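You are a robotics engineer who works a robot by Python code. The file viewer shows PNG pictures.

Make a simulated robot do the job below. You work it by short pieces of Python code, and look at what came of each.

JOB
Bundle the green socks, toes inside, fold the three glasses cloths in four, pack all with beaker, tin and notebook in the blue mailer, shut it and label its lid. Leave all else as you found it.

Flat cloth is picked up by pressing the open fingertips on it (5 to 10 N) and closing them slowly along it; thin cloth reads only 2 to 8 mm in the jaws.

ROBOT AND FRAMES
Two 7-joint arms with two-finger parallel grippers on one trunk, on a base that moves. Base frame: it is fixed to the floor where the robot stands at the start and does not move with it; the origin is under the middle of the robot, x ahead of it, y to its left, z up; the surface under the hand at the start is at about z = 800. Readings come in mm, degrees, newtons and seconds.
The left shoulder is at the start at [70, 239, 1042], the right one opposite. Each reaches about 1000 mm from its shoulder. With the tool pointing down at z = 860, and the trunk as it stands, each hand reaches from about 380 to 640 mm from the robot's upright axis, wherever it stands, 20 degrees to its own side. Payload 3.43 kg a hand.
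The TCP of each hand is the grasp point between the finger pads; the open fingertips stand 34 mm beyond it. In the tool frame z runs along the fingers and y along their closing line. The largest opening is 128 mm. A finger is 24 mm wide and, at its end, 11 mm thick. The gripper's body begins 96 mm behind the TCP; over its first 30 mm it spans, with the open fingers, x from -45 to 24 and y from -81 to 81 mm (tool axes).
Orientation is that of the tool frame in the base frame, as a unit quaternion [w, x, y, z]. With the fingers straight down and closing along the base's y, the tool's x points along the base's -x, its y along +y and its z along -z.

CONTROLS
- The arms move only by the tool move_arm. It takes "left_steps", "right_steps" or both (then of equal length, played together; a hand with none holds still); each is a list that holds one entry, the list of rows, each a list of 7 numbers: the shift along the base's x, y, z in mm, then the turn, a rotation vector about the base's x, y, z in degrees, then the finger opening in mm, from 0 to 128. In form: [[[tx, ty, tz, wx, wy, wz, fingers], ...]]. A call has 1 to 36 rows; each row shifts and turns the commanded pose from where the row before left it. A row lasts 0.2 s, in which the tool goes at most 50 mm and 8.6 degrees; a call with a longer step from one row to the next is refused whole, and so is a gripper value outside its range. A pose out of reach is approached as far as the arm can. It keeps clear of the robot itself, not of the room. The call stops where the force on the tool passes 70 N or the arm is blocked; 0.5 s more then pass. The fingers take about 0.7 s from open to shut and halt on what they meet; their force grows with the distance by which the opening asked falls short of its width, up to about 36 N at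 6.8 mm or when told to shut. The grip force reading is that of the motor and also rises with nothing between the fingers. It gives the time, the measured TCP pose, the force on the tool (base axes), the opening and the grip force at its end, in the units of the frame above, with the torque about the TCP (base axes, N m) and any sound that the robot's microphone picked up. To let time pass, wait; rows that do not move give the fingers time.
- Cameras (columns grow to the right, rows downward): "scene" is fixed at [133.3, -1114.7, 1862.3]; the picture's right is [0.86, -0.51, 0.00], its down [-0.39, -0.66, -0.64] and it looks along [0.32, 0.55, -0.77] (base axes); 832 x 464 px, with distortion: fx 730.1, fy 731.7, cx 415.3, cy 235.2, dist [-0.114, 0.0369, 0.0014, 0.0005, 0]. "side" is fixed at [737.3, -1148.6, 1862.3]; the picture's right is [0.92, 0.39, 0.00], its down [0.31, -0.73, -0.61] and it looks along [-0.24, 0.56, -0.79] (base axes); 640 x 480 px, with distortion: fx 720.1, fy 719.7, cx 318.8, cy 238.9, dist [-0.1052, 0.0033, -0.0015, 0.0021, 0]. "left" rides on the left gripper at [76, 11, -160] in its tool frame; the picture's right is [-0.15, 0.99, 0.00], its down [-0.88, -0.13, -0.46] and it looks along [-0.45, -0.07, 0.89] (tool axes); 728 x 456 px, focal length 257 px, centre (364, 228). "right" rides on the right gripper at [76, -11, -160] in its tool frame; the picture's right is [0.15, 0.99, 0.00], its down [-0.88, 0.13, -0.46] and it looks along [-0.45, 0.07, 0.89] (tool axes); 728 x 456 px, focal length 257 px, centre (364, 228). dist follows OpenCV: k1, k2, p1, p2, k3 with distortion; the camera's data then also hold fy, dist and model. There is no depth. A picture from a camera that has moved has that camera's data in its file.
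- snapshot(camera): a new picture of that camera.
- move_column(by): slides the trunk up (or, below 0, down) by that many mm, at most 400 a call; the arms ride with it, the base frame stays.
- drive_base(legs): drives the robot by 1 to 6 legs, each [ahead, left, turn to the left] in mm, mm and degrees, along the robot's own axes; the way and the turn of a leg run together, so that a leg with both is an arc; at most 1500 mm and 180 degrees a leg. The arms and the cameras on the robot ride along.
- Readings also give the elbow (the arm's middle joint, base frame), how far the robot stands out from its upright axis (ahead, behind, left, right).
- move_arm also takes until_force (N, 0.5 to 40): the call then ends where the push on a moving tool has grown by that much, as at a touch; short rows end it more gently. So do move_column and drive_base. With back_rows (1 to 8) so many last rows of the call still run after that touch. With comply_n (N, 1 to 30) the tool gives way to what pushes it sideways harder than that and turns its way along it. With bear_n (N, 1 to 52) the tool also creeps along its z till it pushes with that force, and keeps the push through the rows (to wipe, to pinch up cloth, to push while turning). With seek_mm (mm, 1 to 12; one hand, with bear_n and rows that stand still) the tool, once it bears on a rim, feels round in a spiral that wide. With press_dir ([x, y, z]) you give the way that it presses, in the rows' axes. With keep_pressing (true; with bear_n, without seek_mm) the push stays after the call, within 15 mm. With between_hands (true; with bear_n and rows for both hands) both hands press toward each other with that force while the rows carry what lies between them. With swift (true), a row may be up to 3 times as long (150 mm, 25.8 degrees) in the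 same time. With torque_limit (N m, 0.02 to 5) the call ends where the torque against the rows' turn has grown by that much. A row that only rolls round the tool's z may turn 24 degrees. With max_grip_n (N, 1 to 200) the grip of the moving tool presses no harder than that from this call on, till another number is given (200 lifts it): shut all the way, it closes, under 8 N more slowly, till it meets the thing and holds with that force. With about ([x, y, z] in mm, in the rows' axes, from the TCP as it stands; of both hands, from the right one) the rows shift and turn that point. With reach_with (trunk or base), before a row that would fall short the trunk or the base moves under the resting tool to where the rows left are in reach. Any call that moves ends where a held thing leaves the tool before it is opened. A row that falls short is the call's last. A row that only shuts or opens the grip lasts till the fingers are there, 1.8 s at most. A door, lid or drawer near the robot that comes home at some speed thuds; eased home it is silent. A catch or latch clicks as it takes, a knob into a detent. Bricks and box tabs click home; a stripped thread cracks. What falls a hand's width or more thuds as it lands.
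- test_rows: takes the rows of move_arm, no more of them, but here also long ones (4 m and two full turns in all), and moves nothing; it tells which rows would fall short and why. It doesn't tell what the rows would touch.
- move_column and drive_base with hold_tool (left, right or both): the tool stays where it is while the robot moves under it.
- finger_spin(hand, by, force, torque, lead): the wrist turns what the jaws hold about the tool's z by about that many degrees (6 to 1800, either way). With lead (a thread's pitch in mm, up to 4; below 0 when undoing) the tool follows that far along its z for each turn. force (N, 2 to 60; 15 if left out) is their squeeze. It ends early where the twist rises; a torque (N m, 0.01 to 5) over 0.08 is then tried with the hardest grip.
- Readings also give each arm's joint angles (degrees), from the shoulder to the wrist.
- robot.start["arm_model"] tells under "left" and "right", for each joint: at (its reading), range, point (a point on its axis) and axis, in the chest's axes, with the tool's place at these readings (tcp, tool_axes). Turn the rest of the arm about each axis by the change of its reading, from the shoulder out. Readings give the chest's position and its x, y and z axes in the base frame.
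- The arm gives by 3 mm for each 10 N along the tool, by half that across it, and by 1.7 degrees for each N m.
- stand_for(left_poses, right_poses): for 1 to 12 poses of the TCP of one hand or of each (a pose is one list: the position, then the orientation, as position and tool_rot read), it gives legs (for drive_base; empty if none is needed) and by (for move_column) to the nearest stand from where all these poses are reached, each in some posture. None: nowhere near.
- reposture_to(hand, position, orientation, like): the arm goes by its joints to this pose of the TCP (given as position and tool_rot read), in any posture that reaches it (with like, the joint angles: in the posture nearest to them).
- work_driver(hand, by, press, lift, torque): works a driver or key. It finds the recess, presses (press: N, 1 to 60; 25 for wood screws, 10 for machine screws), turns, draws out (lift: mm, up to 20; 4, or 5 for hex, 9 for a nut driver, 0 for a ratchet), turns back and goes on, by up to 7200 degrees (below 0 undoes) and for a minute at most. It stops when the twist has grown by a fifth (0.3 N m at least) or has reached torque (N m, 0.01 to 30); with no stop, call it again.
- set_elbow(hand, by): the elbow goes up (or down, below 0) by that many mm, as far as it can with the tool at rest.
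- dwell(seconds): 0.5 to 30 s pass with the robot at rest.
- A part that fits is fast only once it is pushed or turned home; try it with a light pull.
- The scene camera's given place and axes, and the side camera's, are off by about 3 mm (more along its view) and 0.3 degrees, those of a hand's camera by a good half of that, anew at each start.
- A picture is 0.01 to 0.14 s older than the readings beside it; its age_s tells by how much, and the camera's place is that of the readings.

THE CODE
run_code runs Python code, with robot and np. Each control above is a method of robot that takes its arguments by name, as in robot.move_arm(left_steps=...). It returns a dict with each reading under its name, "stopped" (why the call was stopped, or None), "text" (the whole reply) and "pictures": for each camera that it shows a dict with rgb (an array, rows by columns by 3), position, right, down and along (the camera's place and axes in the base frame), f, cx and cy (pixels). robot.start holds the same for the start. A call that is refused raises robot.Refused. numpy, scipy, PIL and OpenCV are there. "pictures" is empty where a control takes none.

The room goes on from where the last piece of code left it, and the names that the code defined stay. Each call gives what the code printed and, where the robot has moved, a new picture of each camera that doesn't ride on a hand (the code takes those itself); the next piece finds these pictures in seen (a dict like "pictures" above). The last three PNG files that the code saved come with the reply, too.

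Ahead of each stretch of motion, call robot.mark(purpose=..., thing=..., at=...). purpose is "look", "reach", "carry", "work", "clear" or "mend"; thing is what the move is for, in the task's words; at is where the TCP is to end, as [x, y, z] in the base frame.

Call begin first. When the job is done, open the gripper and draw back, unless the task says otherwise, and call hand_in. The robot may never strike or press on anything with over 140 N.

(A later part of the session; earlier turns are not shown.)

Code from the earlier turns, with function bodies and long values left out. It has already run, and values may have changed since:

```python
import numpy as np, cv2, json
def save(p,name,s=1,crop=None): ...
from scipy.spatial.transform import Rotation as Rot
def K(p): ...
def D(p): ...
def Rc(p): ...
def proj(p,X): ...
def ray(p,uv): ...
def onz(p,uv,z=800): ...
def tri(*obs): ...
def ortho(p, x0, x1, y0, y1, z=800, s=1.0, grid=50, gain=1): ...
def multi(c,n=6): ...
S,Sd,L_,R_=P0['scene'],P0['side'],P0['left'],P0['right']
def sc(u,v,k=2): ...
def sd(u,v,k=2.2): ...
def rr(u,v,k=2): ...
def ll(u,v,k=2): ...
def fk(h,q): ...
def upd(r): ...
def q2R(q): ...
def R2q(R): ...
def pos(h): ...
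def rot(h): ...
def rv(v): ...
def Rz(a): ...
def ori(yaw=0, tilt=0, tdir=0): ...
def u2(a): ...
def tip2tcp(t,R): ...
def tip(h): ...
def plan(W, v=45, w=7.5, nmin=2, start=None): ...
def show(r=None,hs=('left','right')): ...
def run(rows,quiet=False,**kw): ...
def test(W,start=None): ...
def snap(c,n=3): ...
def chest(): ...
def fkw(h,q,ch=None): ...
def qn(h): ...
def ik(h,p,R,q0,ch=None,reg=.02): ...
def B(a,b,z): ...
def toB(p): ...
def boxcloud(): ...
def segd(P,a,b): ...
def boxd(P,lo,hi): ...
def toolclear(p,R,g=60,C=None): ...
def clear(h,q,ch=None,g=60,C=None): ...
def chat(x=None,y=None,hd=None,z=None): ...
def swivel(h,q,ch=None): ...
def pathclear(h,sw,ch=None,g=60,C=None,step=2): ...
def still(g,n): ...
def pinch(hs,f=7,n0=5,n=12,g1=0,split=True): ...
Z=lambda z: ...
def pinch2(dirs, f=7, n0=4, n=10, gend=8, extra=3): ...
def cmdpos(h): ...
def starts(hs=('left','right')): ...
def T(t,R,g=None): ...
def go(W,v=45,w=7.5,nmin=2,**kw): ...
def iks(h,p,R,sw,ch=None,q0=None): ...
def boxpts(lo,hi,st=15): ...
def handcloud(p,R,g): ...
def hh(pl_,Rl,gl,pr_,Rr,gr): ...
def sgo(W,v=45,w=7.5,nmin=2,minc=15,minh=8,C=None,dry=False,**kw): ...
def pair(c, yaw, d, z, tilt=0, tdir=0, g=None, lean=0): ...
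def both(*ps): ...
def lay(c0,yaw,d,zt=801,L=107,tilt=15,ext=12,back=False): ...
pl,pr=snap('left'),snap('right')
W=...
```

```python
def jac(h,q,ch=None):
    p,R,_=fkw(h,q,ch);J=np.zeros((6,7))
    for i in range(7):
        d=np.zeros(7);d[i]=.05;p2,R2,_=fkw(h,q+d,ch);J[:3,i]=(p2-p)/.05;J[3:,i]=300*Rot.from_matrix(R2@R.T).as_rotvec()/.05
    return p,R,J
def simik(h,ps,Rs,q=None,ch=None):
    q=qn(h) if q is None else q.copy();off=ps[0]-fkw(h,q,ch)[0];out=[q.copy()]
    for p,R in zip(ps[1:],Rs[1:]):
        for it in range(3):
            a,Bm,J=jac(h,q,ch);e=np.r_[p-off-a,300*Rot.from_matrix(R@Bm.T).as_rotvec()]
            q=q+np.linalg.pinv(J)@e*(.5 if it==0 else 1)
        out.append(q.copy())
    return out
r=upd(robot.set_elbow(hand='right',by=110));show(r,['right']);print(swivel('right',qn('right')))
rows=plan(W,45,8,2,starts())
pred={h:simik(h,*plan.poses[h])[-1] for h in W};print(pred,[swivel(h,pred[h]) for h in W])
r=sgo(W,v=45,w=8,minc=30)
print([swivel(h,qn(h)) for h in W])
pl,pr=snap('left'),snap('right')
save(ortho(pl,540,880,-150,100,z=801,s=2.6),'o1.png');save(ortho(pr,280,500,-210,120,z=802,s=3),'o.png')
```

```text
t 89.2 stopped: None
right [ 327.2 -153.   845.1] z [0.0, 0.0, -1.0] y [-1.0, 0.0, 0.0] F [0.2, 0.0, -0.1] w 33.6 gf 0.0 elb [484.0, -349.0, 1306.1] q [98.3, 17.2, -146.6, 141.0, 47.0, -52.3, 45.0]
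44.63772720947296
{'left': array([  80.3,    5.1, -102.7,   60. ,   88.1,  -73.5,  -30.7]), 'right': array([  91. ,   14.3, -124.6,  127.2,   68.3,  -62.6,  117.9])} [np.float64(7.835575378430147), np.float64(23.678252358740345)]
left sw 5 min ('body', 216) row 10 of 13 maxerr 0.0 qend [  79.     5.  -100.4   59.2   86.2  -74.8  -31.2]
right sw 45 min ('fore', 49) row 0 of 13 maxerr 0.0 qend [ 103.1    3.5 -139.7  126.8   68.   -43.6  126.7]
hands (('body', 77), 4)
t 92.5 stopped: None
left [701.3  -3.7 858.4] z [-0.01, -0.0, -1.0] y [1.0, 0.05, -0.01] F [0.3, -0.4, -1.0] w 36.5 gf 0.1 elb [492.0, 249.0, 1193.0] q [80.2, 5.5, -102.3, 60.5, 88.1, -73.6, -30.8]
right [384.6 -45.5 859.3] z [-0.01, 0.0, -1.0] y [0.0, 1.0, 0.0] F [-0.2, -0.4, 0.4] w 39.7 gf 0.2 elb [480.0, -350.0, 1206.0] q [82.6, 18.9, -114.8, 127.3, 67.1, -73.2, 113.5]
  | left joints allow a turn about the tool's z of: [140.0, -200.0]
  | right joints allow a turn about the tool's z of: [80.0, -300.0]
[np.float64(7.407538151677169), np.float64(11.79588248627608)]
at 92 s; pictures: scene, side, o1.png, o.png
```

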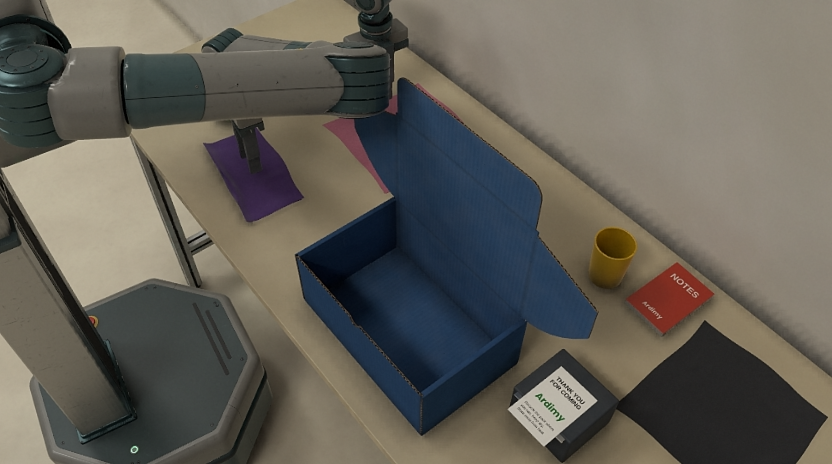

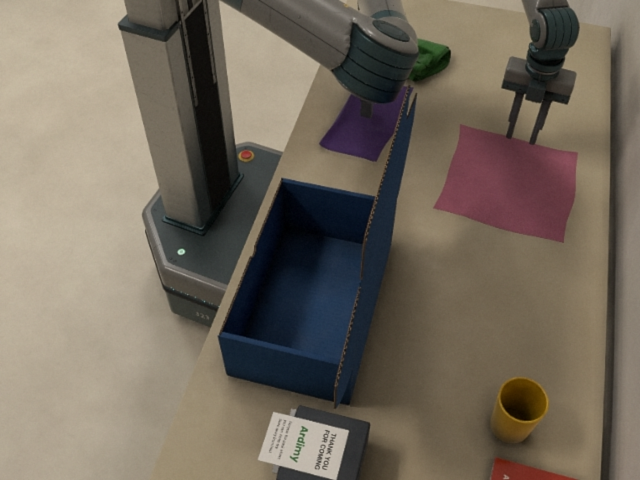

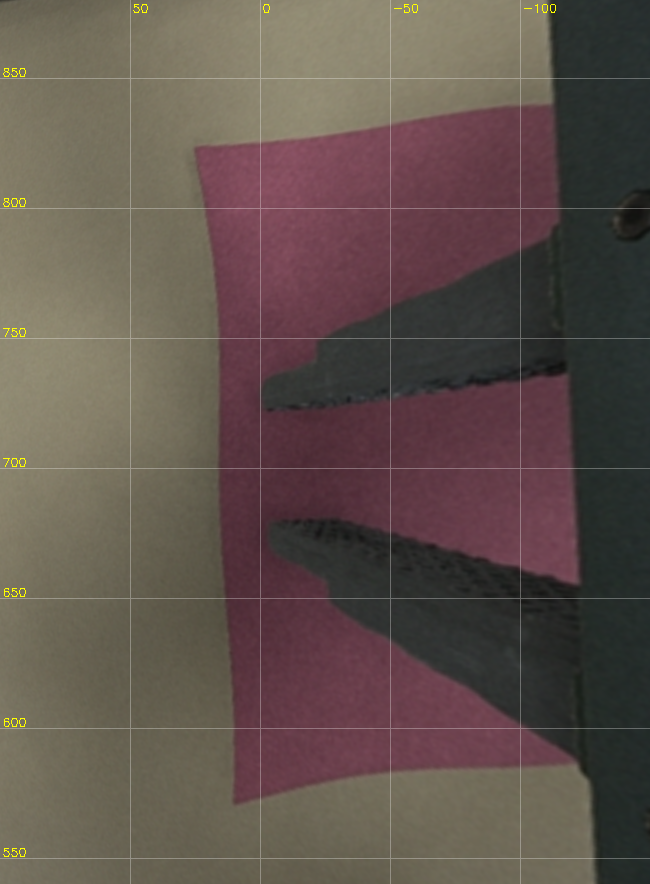

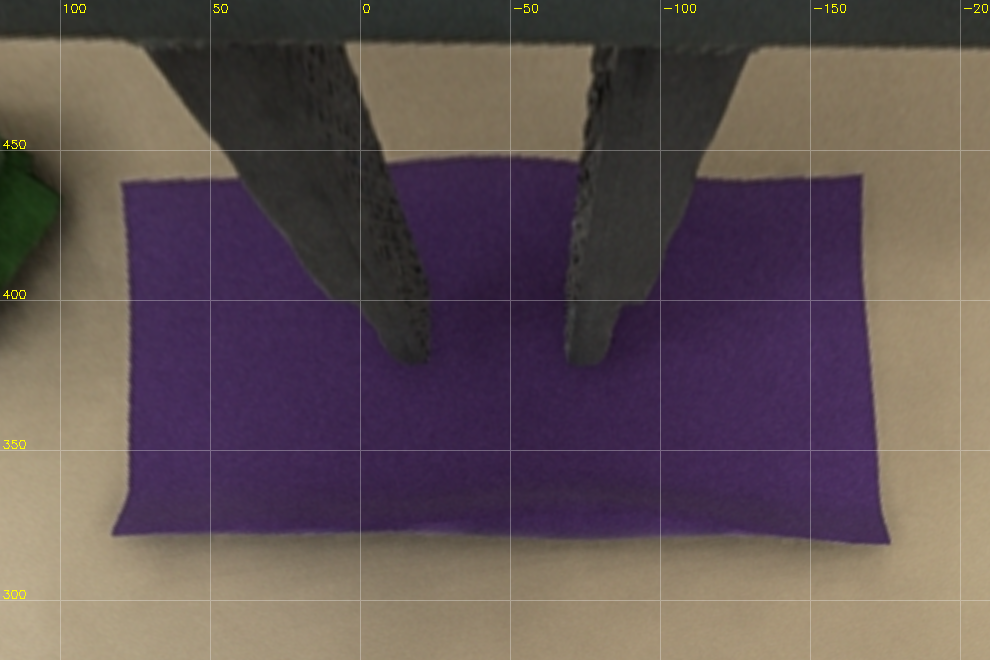

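```python
ps=snap('side')
a=ps['rgb'][70:420,310:440].astype(int);b=Sd['rgb'][70:420,310:440].astype(int)
save(np.hstack([a,b,np.clip(np.abs(a-b)*4,0,255)]),'d.png',2.5)
print(clear('right',qn('right')))
r=upd(robot.set_elbow(hand='right',by=75));show(r,['right']);print(swivel('right',qn('right')),clear('right',qn('right')))
r=sgo({'left':[T([699,-5,805],ori(-87),36)],'right':[T([384,-47,806],ori(0),40)]},v=20,quiet=True)
robot.mark(purpose='work',thing='purple glasses cloth',at=[384,-47,836])
r=pinch2({'left':np.zeros(3),'right':np.zeros(3)},f=8,n0=5,n=9,gend=7)
print(swivel('right',qn('right')),clear('right',qn('right')))
pl,pr=snap('left'),snap('right')
save(pl,'l.png',2);save(pr,'r.png',2)
```

```text
('upper', 0)
t 94.0 stopped: None
right [384.6 -45.6 858.7] z [-0.0, 0.01, -1.0] y [0.0, 1.0, 0.01] F [-0.7, -0.2, -0.6] w 39.7 gf 0.0 elb [494.0, -308.0, 1277.0] q [93.1, 12.7, -127.1, 127.3, 68.3, -59.6, 119.6]
26.84671470331484 ('fore', 46)
left sw 8 min ('body', 219) row 2 of 2 maxerr 0.0 qend [  78.5    4.4 -103.2   58.3   87.3  -72.1  -31.3]
right sw 27 min ('upper', 34) row 2 of 2 maxerr 0.0 qend [  91.    12.7 -128.4  125.6   66.1  -59.2  119.3]
hands (('body', 185), 2)
t 104.7 stopped: None
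left [699.4  -5.1 835.3] z [0.01, 0.01, -1.0] y [1.0, 0.05, 0.01] F [0.8, -0.2, 7.1] w 1.9 gf 35.7 elb [490.0, 241.0, 1180.0] q [78.6, 4.4, -103.6, 58.8, 86.9, -71.8, -30.7]
right [384.1 -47.4 835.2] z [0.0, -0.0, -1.0] y [0.0, 1.0, -0.0] F [-0.2, -0.7, 9.5] w 1.9 gf 36.3 elb [494.0, -308.0, 1255.0] q [90.3, 12.6, -128.3, 125.4, 65.7, -59.8, 119.5]
  | left_mean force: [0.27, 0.09, 7.63]
  | right_mean force: [0.28, 0.31, 7.46]
  | left joints allow a turn about the tool's z of: [140.0, -200.0]
  | right joints allow a turn about the tool's z of: [80.0, -300.0]
26.503453742511812 ('upper', 33)
at 105 s; pictures: scene, side, d.png, l.png, r.png
```

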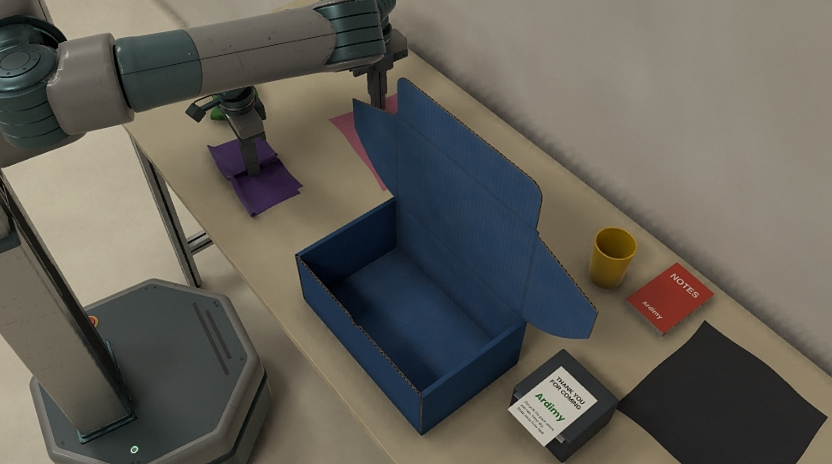

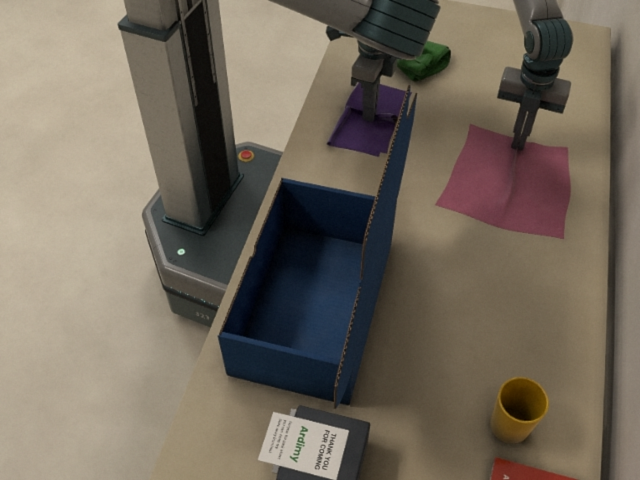

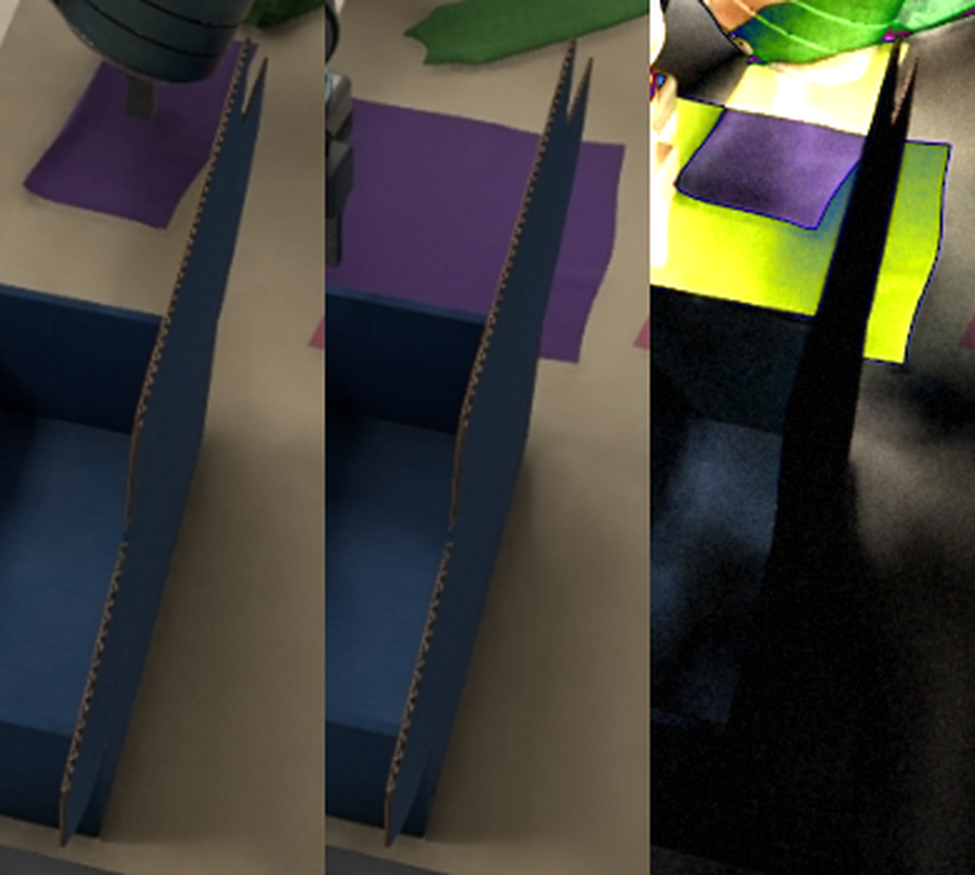

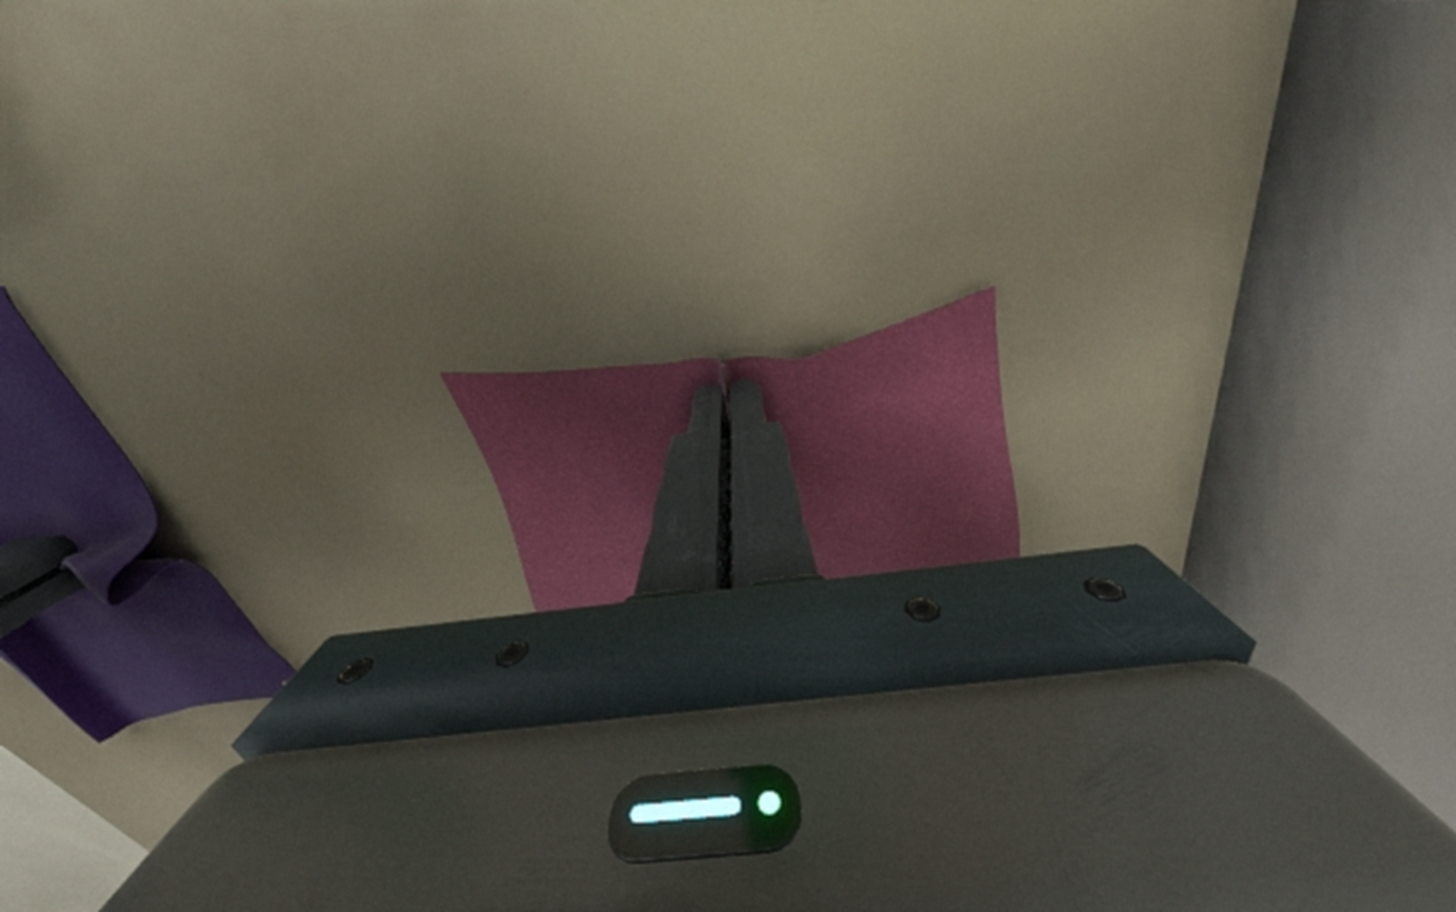

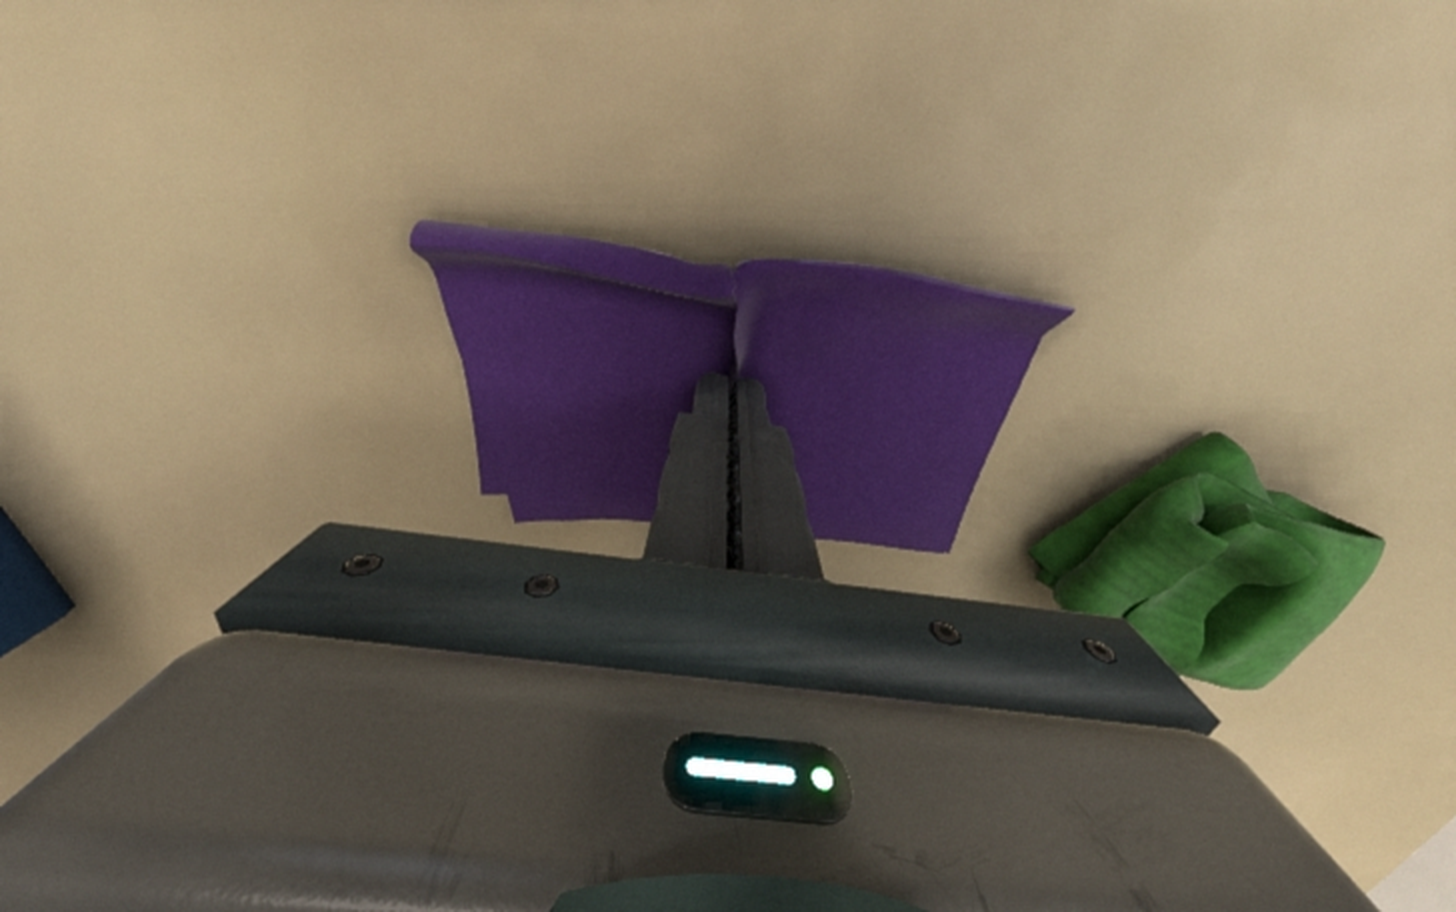

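```python
pr=snap('right',8);ps=snap('side',8);pc=snap('scene',8)
save(ortho(pr,280,500,-210,120,z=801,s=4,grid=20,gain=1.5),'o.png')
save(np.clip(255*(ps['rgb']/255.)**.7,0,255),'a.png',9,(310,60,420,170));save(np.clip(255*(pc['rgb']/255.)**.7,0,255),'b.png',9,(195,120,315,230))
```

```text
at 105 s; pictures: o.png, a.png, b.png
```

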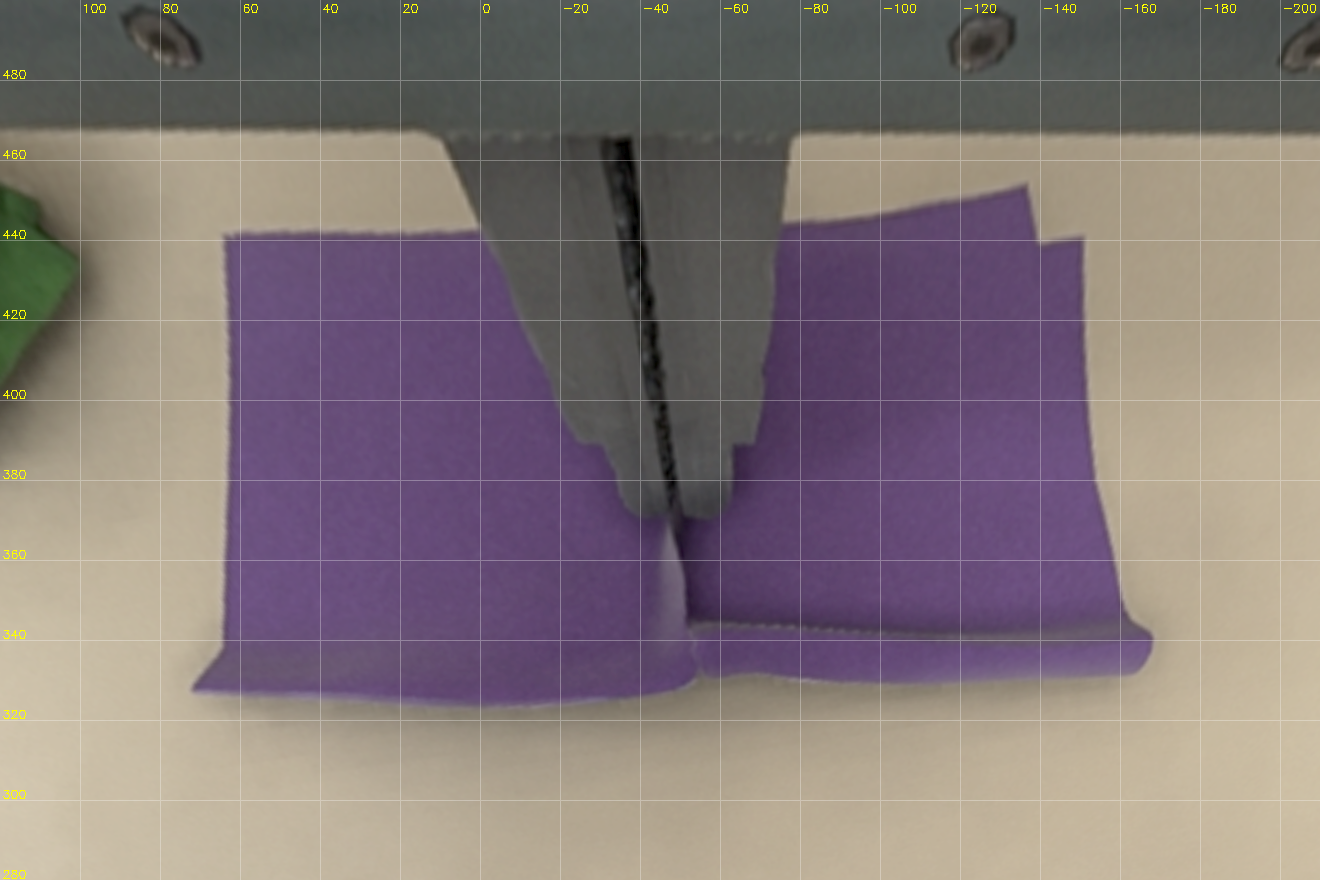

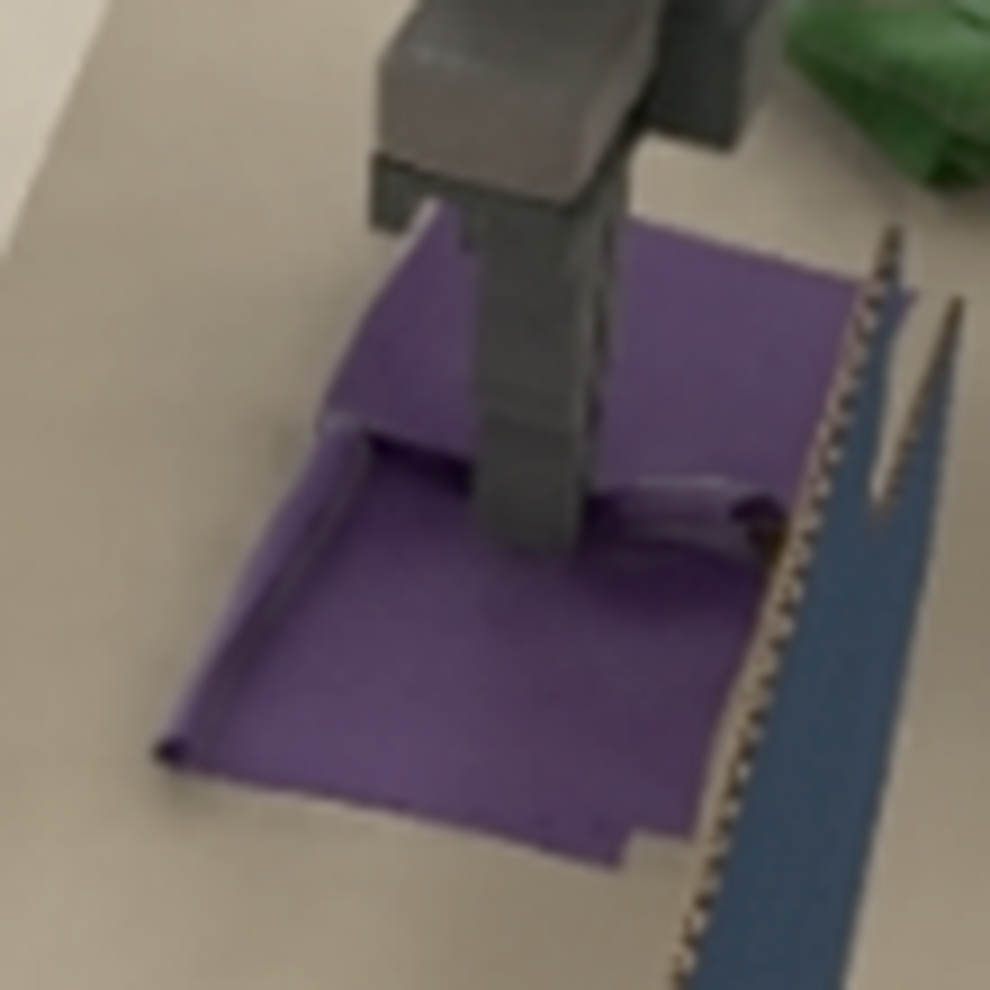

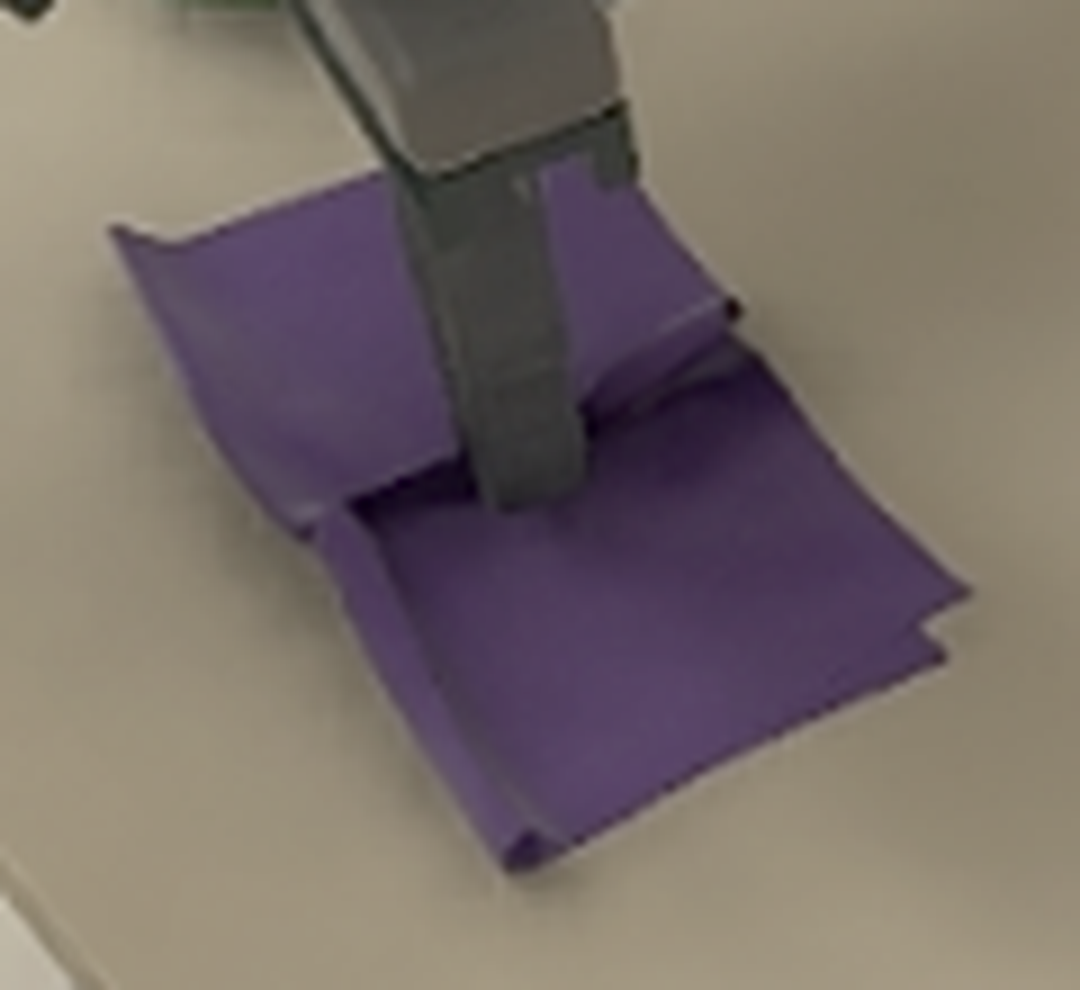

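```python
robot.mark(purpose='work',thing='purple glasses cloth',at=[384,-47,962])
W={'right':[T([384,-47,830],ori(0)),T([384,-45,880],ori(0)),T([384,-42,928],ori(0))],
   'left':[T([696,25,810],ori(-87)),T([682,120,811],ori(-85)),T([662,215,808],ori(-83))]}
r=sgo(W,v=22)
print(swivel('right',qn('right')),clear('right',qn('right')))
pl,pr=snap('left'),snap('right');ps=snap('side',6);pc=snap('scene',6)
save(pr,'r.png',2)
save(np.hstack([np.clip(255*(ps['rgb'][30:180,290:440]/255.)**.7,0,255),np.clip(255*(pc['rgb'][70:220,180:330]/255.)**.7,0,255)]),'a.png',5.5)
save(ortho(ps,480,860,-100,280,z=801,s=2.4),'o.png')
```

```text
right sw 27 min ('upper', 30) row 0 of 12 maxerr 0.0 qend [ 103.9   15.2 -119.3  132.6   82.6  -62.2  115.7]
left sw 8 min ('body', 217) row 0 of 12 maxerr 0.0 qend [  77.9   32.6 -100.6   82.1   81.8  -71.9  -31.3]
hands (('body', 176), 6)
t 108.2 stopped: None
right [384.4 -42.4 961.1] z [-0.0, -0.0, -1.0] y [-0.0, 1.0, -0.0] F [0.5, -0.4, -0.4] w 1.9 gf 36.1 elb [483.0, -321.0, 1360.0] q [104.2, 14.8, -119.1, 133.1, 82.7, -62.5, 116.6]
left [661.6 215.4 839.9] z [-0.0, -0.01, -1.0] y [0.99, 0.12, -0.0] F [-0.6, -0.2, 0.1] w 1.9 gf 35.8 elb [441.0, 444.0, 1203.0] q [80.8, 32.7, -105.4, 83.1, 84.5, -68.7, -30.5]
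  | left joints allow a turn about the tool's z of: [140.0, -200.0]
  | right joints allow a turn about the tool's z of: [60.0, -290.0]
26.643048841209787 ('fore', 116)
at 109 s; pictures: scene, side, r.png, a.png, o.png
```

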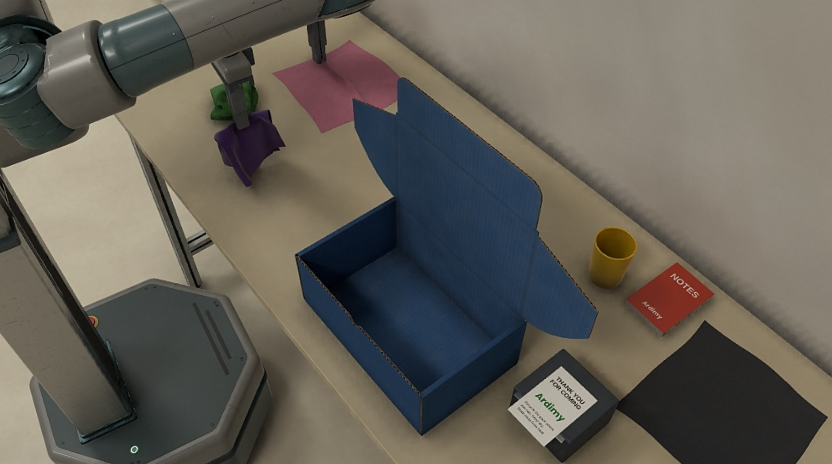

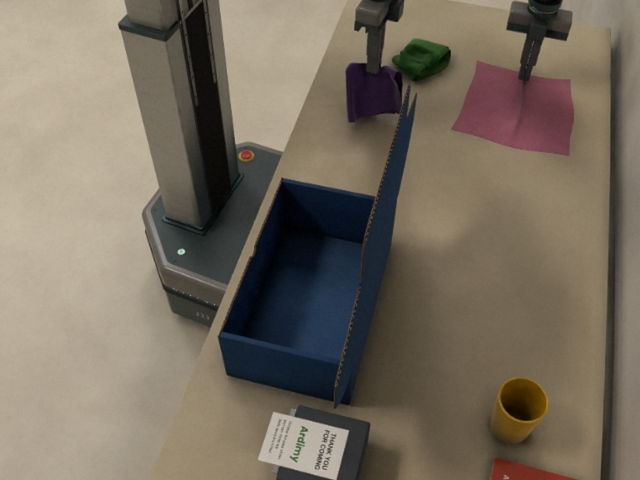

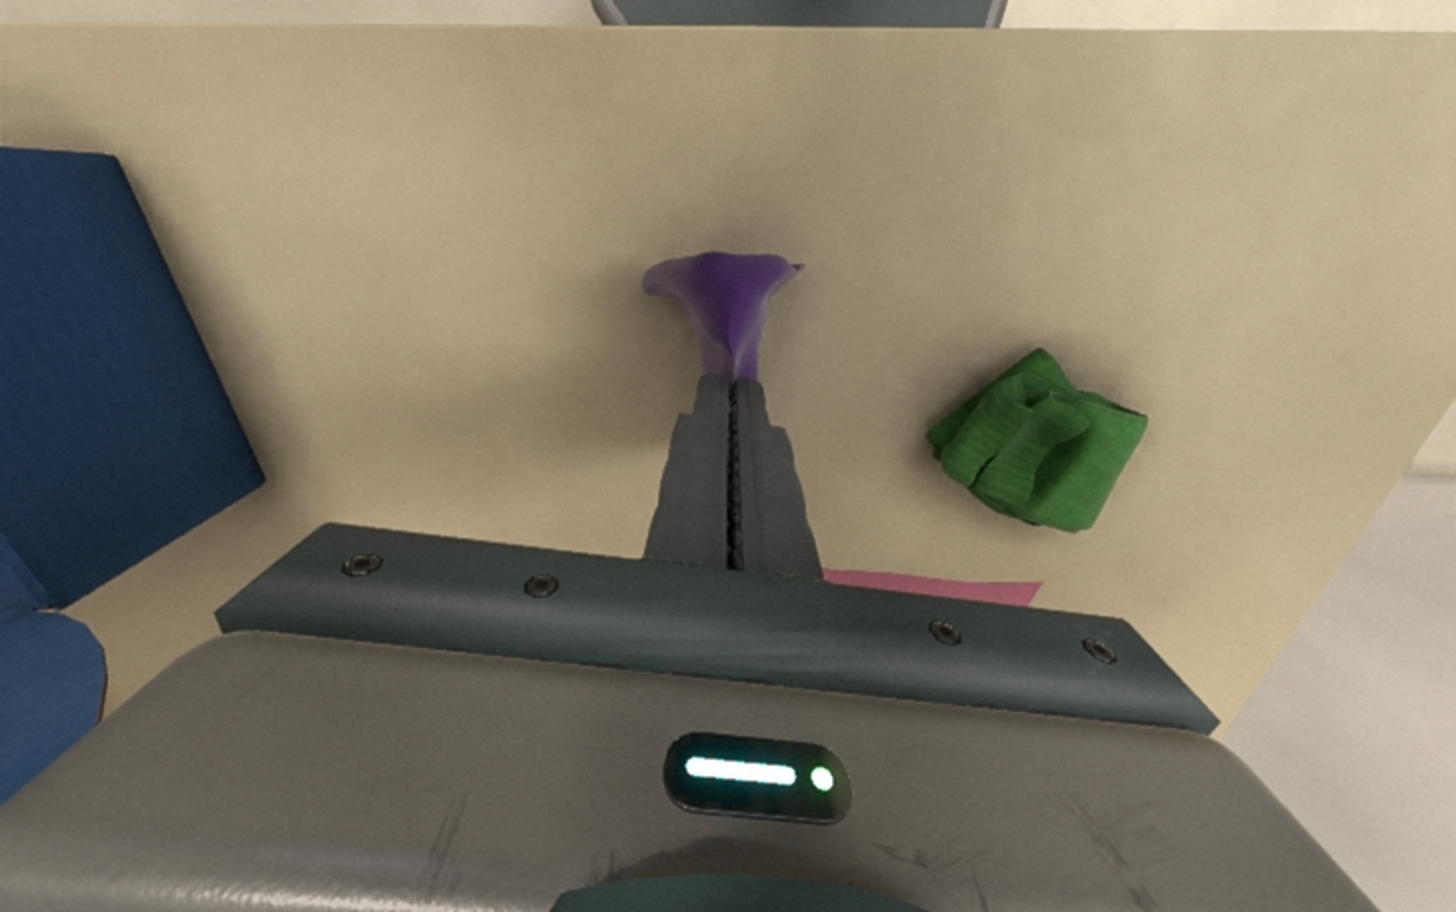

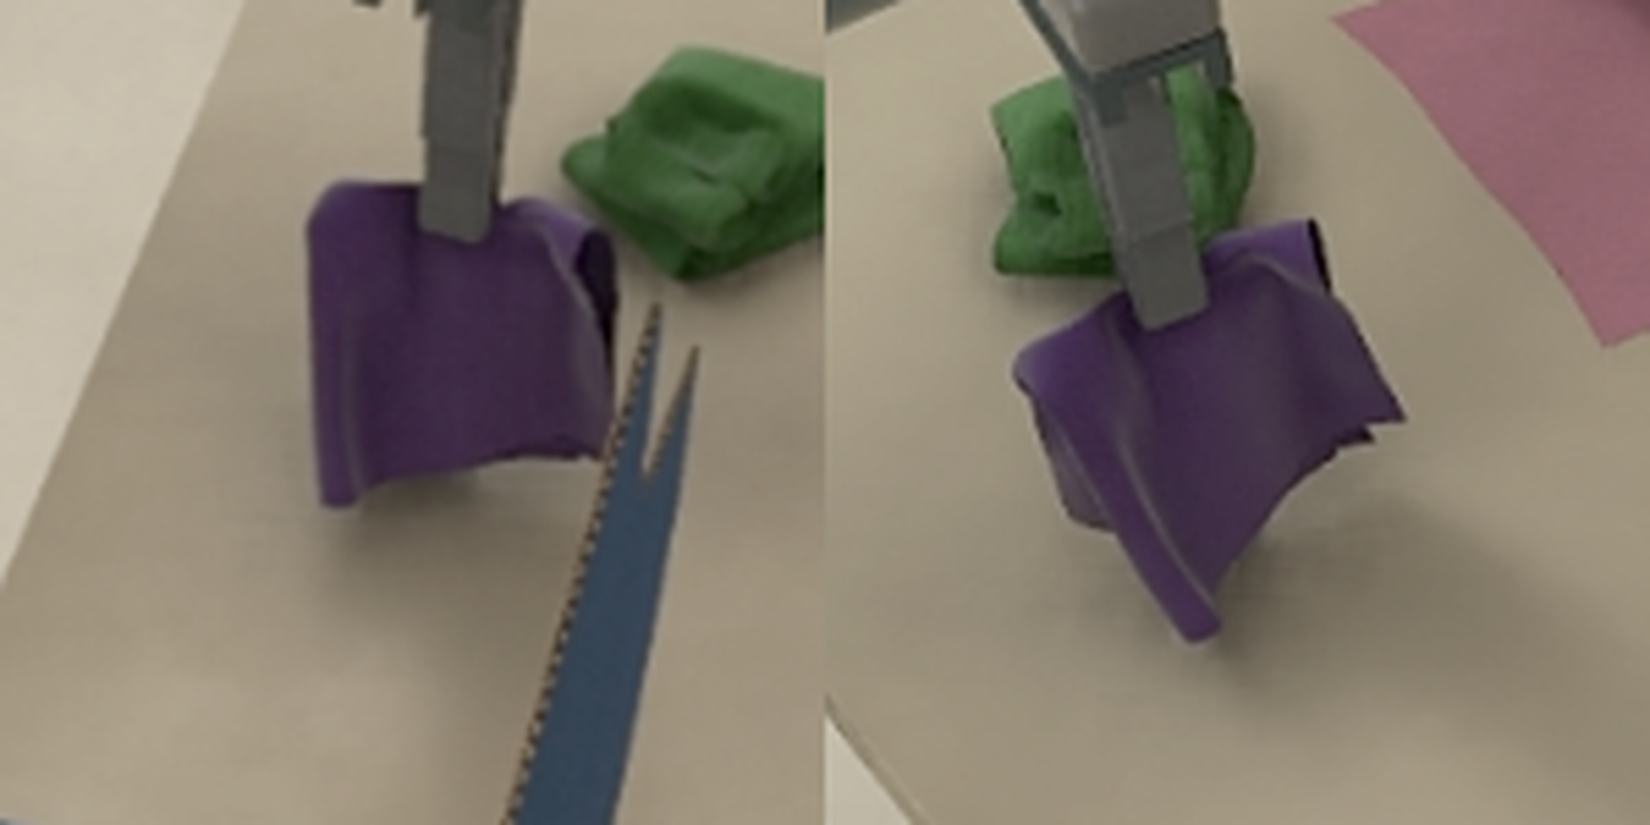

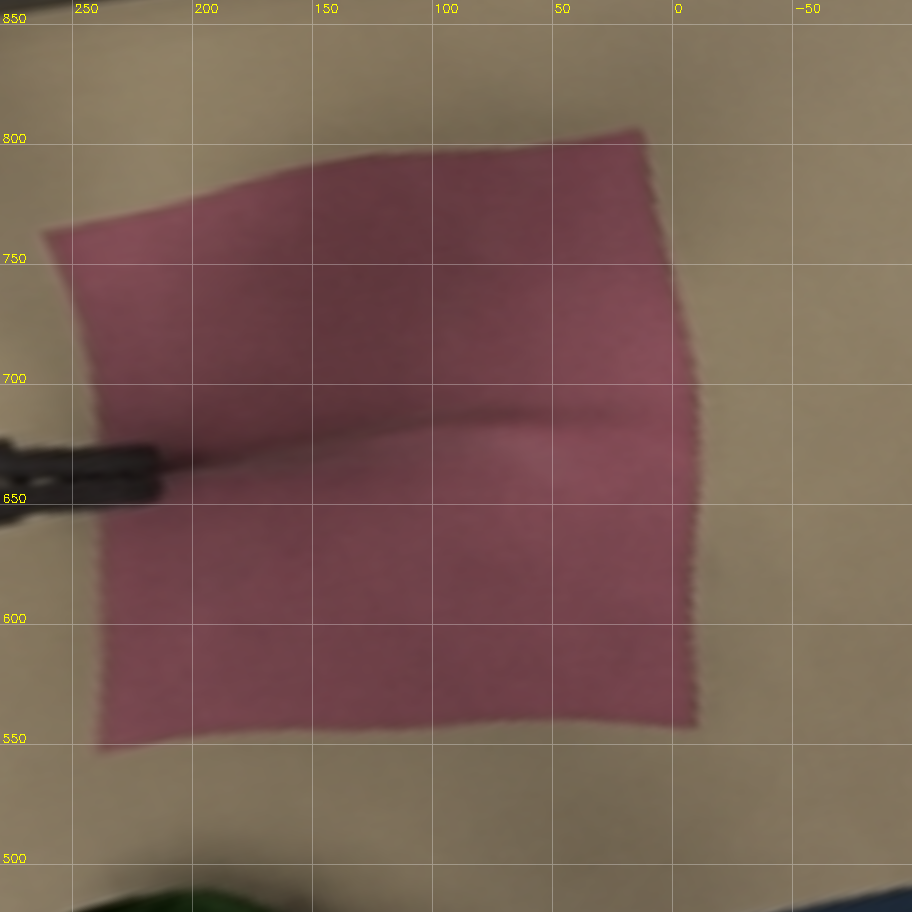

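```python
robot.mark(purpose='work',thing='purple glasses cloth',at=[384,-195,836])
W={'right':[T([384,-45,920],ori(0,22,90)),T([384,-62,905],ori(0,40,90)),T([384,-95,882],ori(0,42,90)),T([384,-135,848],ori(0,42,90)),T([384,-175,815],ori(0,42,90))]}
rows=plan(W,22,7.5,2,starts());pathclear('right',8,g=2)
r=sgo(W,v=22)
pr=snap('right');ps=snap('side',6);pc=snap('scene',6)
save(pr,'r.png',2)
save(np.hstack([np.clip(255*(ps['rgb'][50:200,270:420]/255.)**.7,0,255),np.clip(255*(pc['rgb'][110:260,200:350]/255.)**.7,0,255)]),'a.png',5.5)
save(ortho(pr,280,500,-230,0,z=803,s=4,grid=20,gain=1.5),'o.png')
```

```text
right sw 8 min ('body', 14) row 12 of 14 maxerr 0.0 qend [ 40.1  67.  -77.  124.6  85.8 -39.9  42.4]
right sw 27 min ('body', 14) row 12 of 13 maxerr 0.0 qend [  75.5   64.6 -121.3  124.6   90.1  -22.1   43.7]
hands (('body', 201), 0)
Traceback (most recent call last):
  File "code42", line 5, in <module>
    r=sgo(W,v=22)
  File "code31", line 32, in sgo
    if not ok: raise RuntimeError('not run')
               ^^^^^^^^^^^^^^^^^^^^^^^^^^^^^
RuntimeError: not run
at 109 s; pictures: scene, side
```

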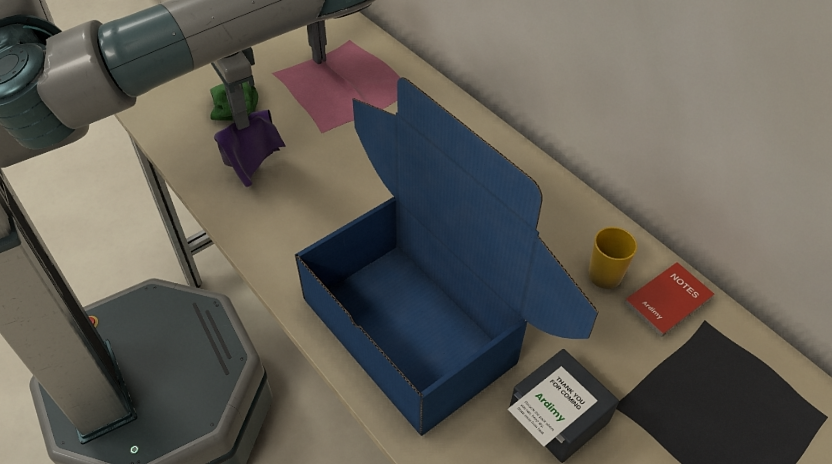

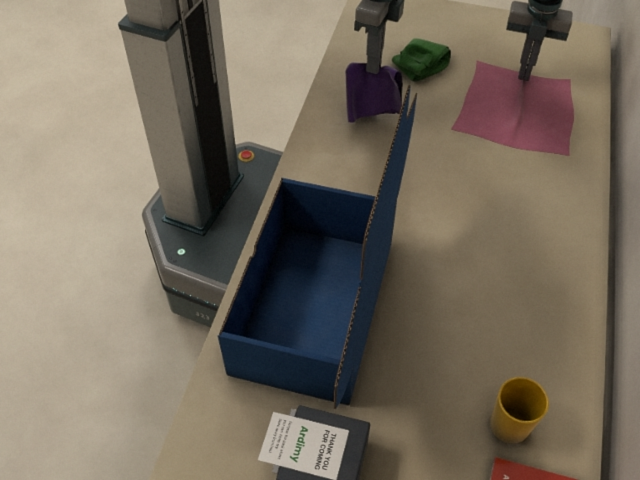

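```python
W={'right':[T([384,-30,921],ori(0,22,90)),T([384,-38,905],ori(0,40,90)),T([384,-70,882],ori(0,42,90)),T([384,-110,848],ori(0,42,90)),T([384,-150,815],ori(0,42,90))]}
robot.mark(purpose='work',thing='purple glasses cloth',at=[384,-173,840])
r=sgo(W,v=22)
pr=snap('right');ps=snap('side',6);pc=snap('scene',6)
save(pr,'r.png',2)
def gm(p,c,g=.7): return np.clip(255*(p['rgb'][c[1]:c[3],c[0]:c[2]]/255.)**g,0,255)
save(np.hstack([gm(ps,(270,50,420,200)),gm(pc,(200,110,350,260))]),'a.png',5.5)
save(ortho(pr,280,500,-200,30,z=803,s=4,grid=20,gain=1.5),'o.png')
```

```text
right sw 27 min ('body', 32) row 13 of 13 maxerr 0.0 qend [  76.8   60.9 -123.4  125.8   80.8  -20.2   55.3]
hands (('body', 201), 0)
t 112.2 stopped: None
right [ 383.5 -173.2  840.5] z [-0.0, 0.67, -0.75] y [-0.0, 0.75, 0.67] F [0.7, 0.0, -1.2] w 1.9 gf 36.5 elb [303.0, -596.0, 1213.0] q [80.4, 59.5, -128.1, 126.5, 77.2, -18.1, 59.7]
  | right joints allow a turn about the tool's z of: [120.0, -260.0]
at 112 s; pictures: scene, side, r.png, a.png, o.png
```

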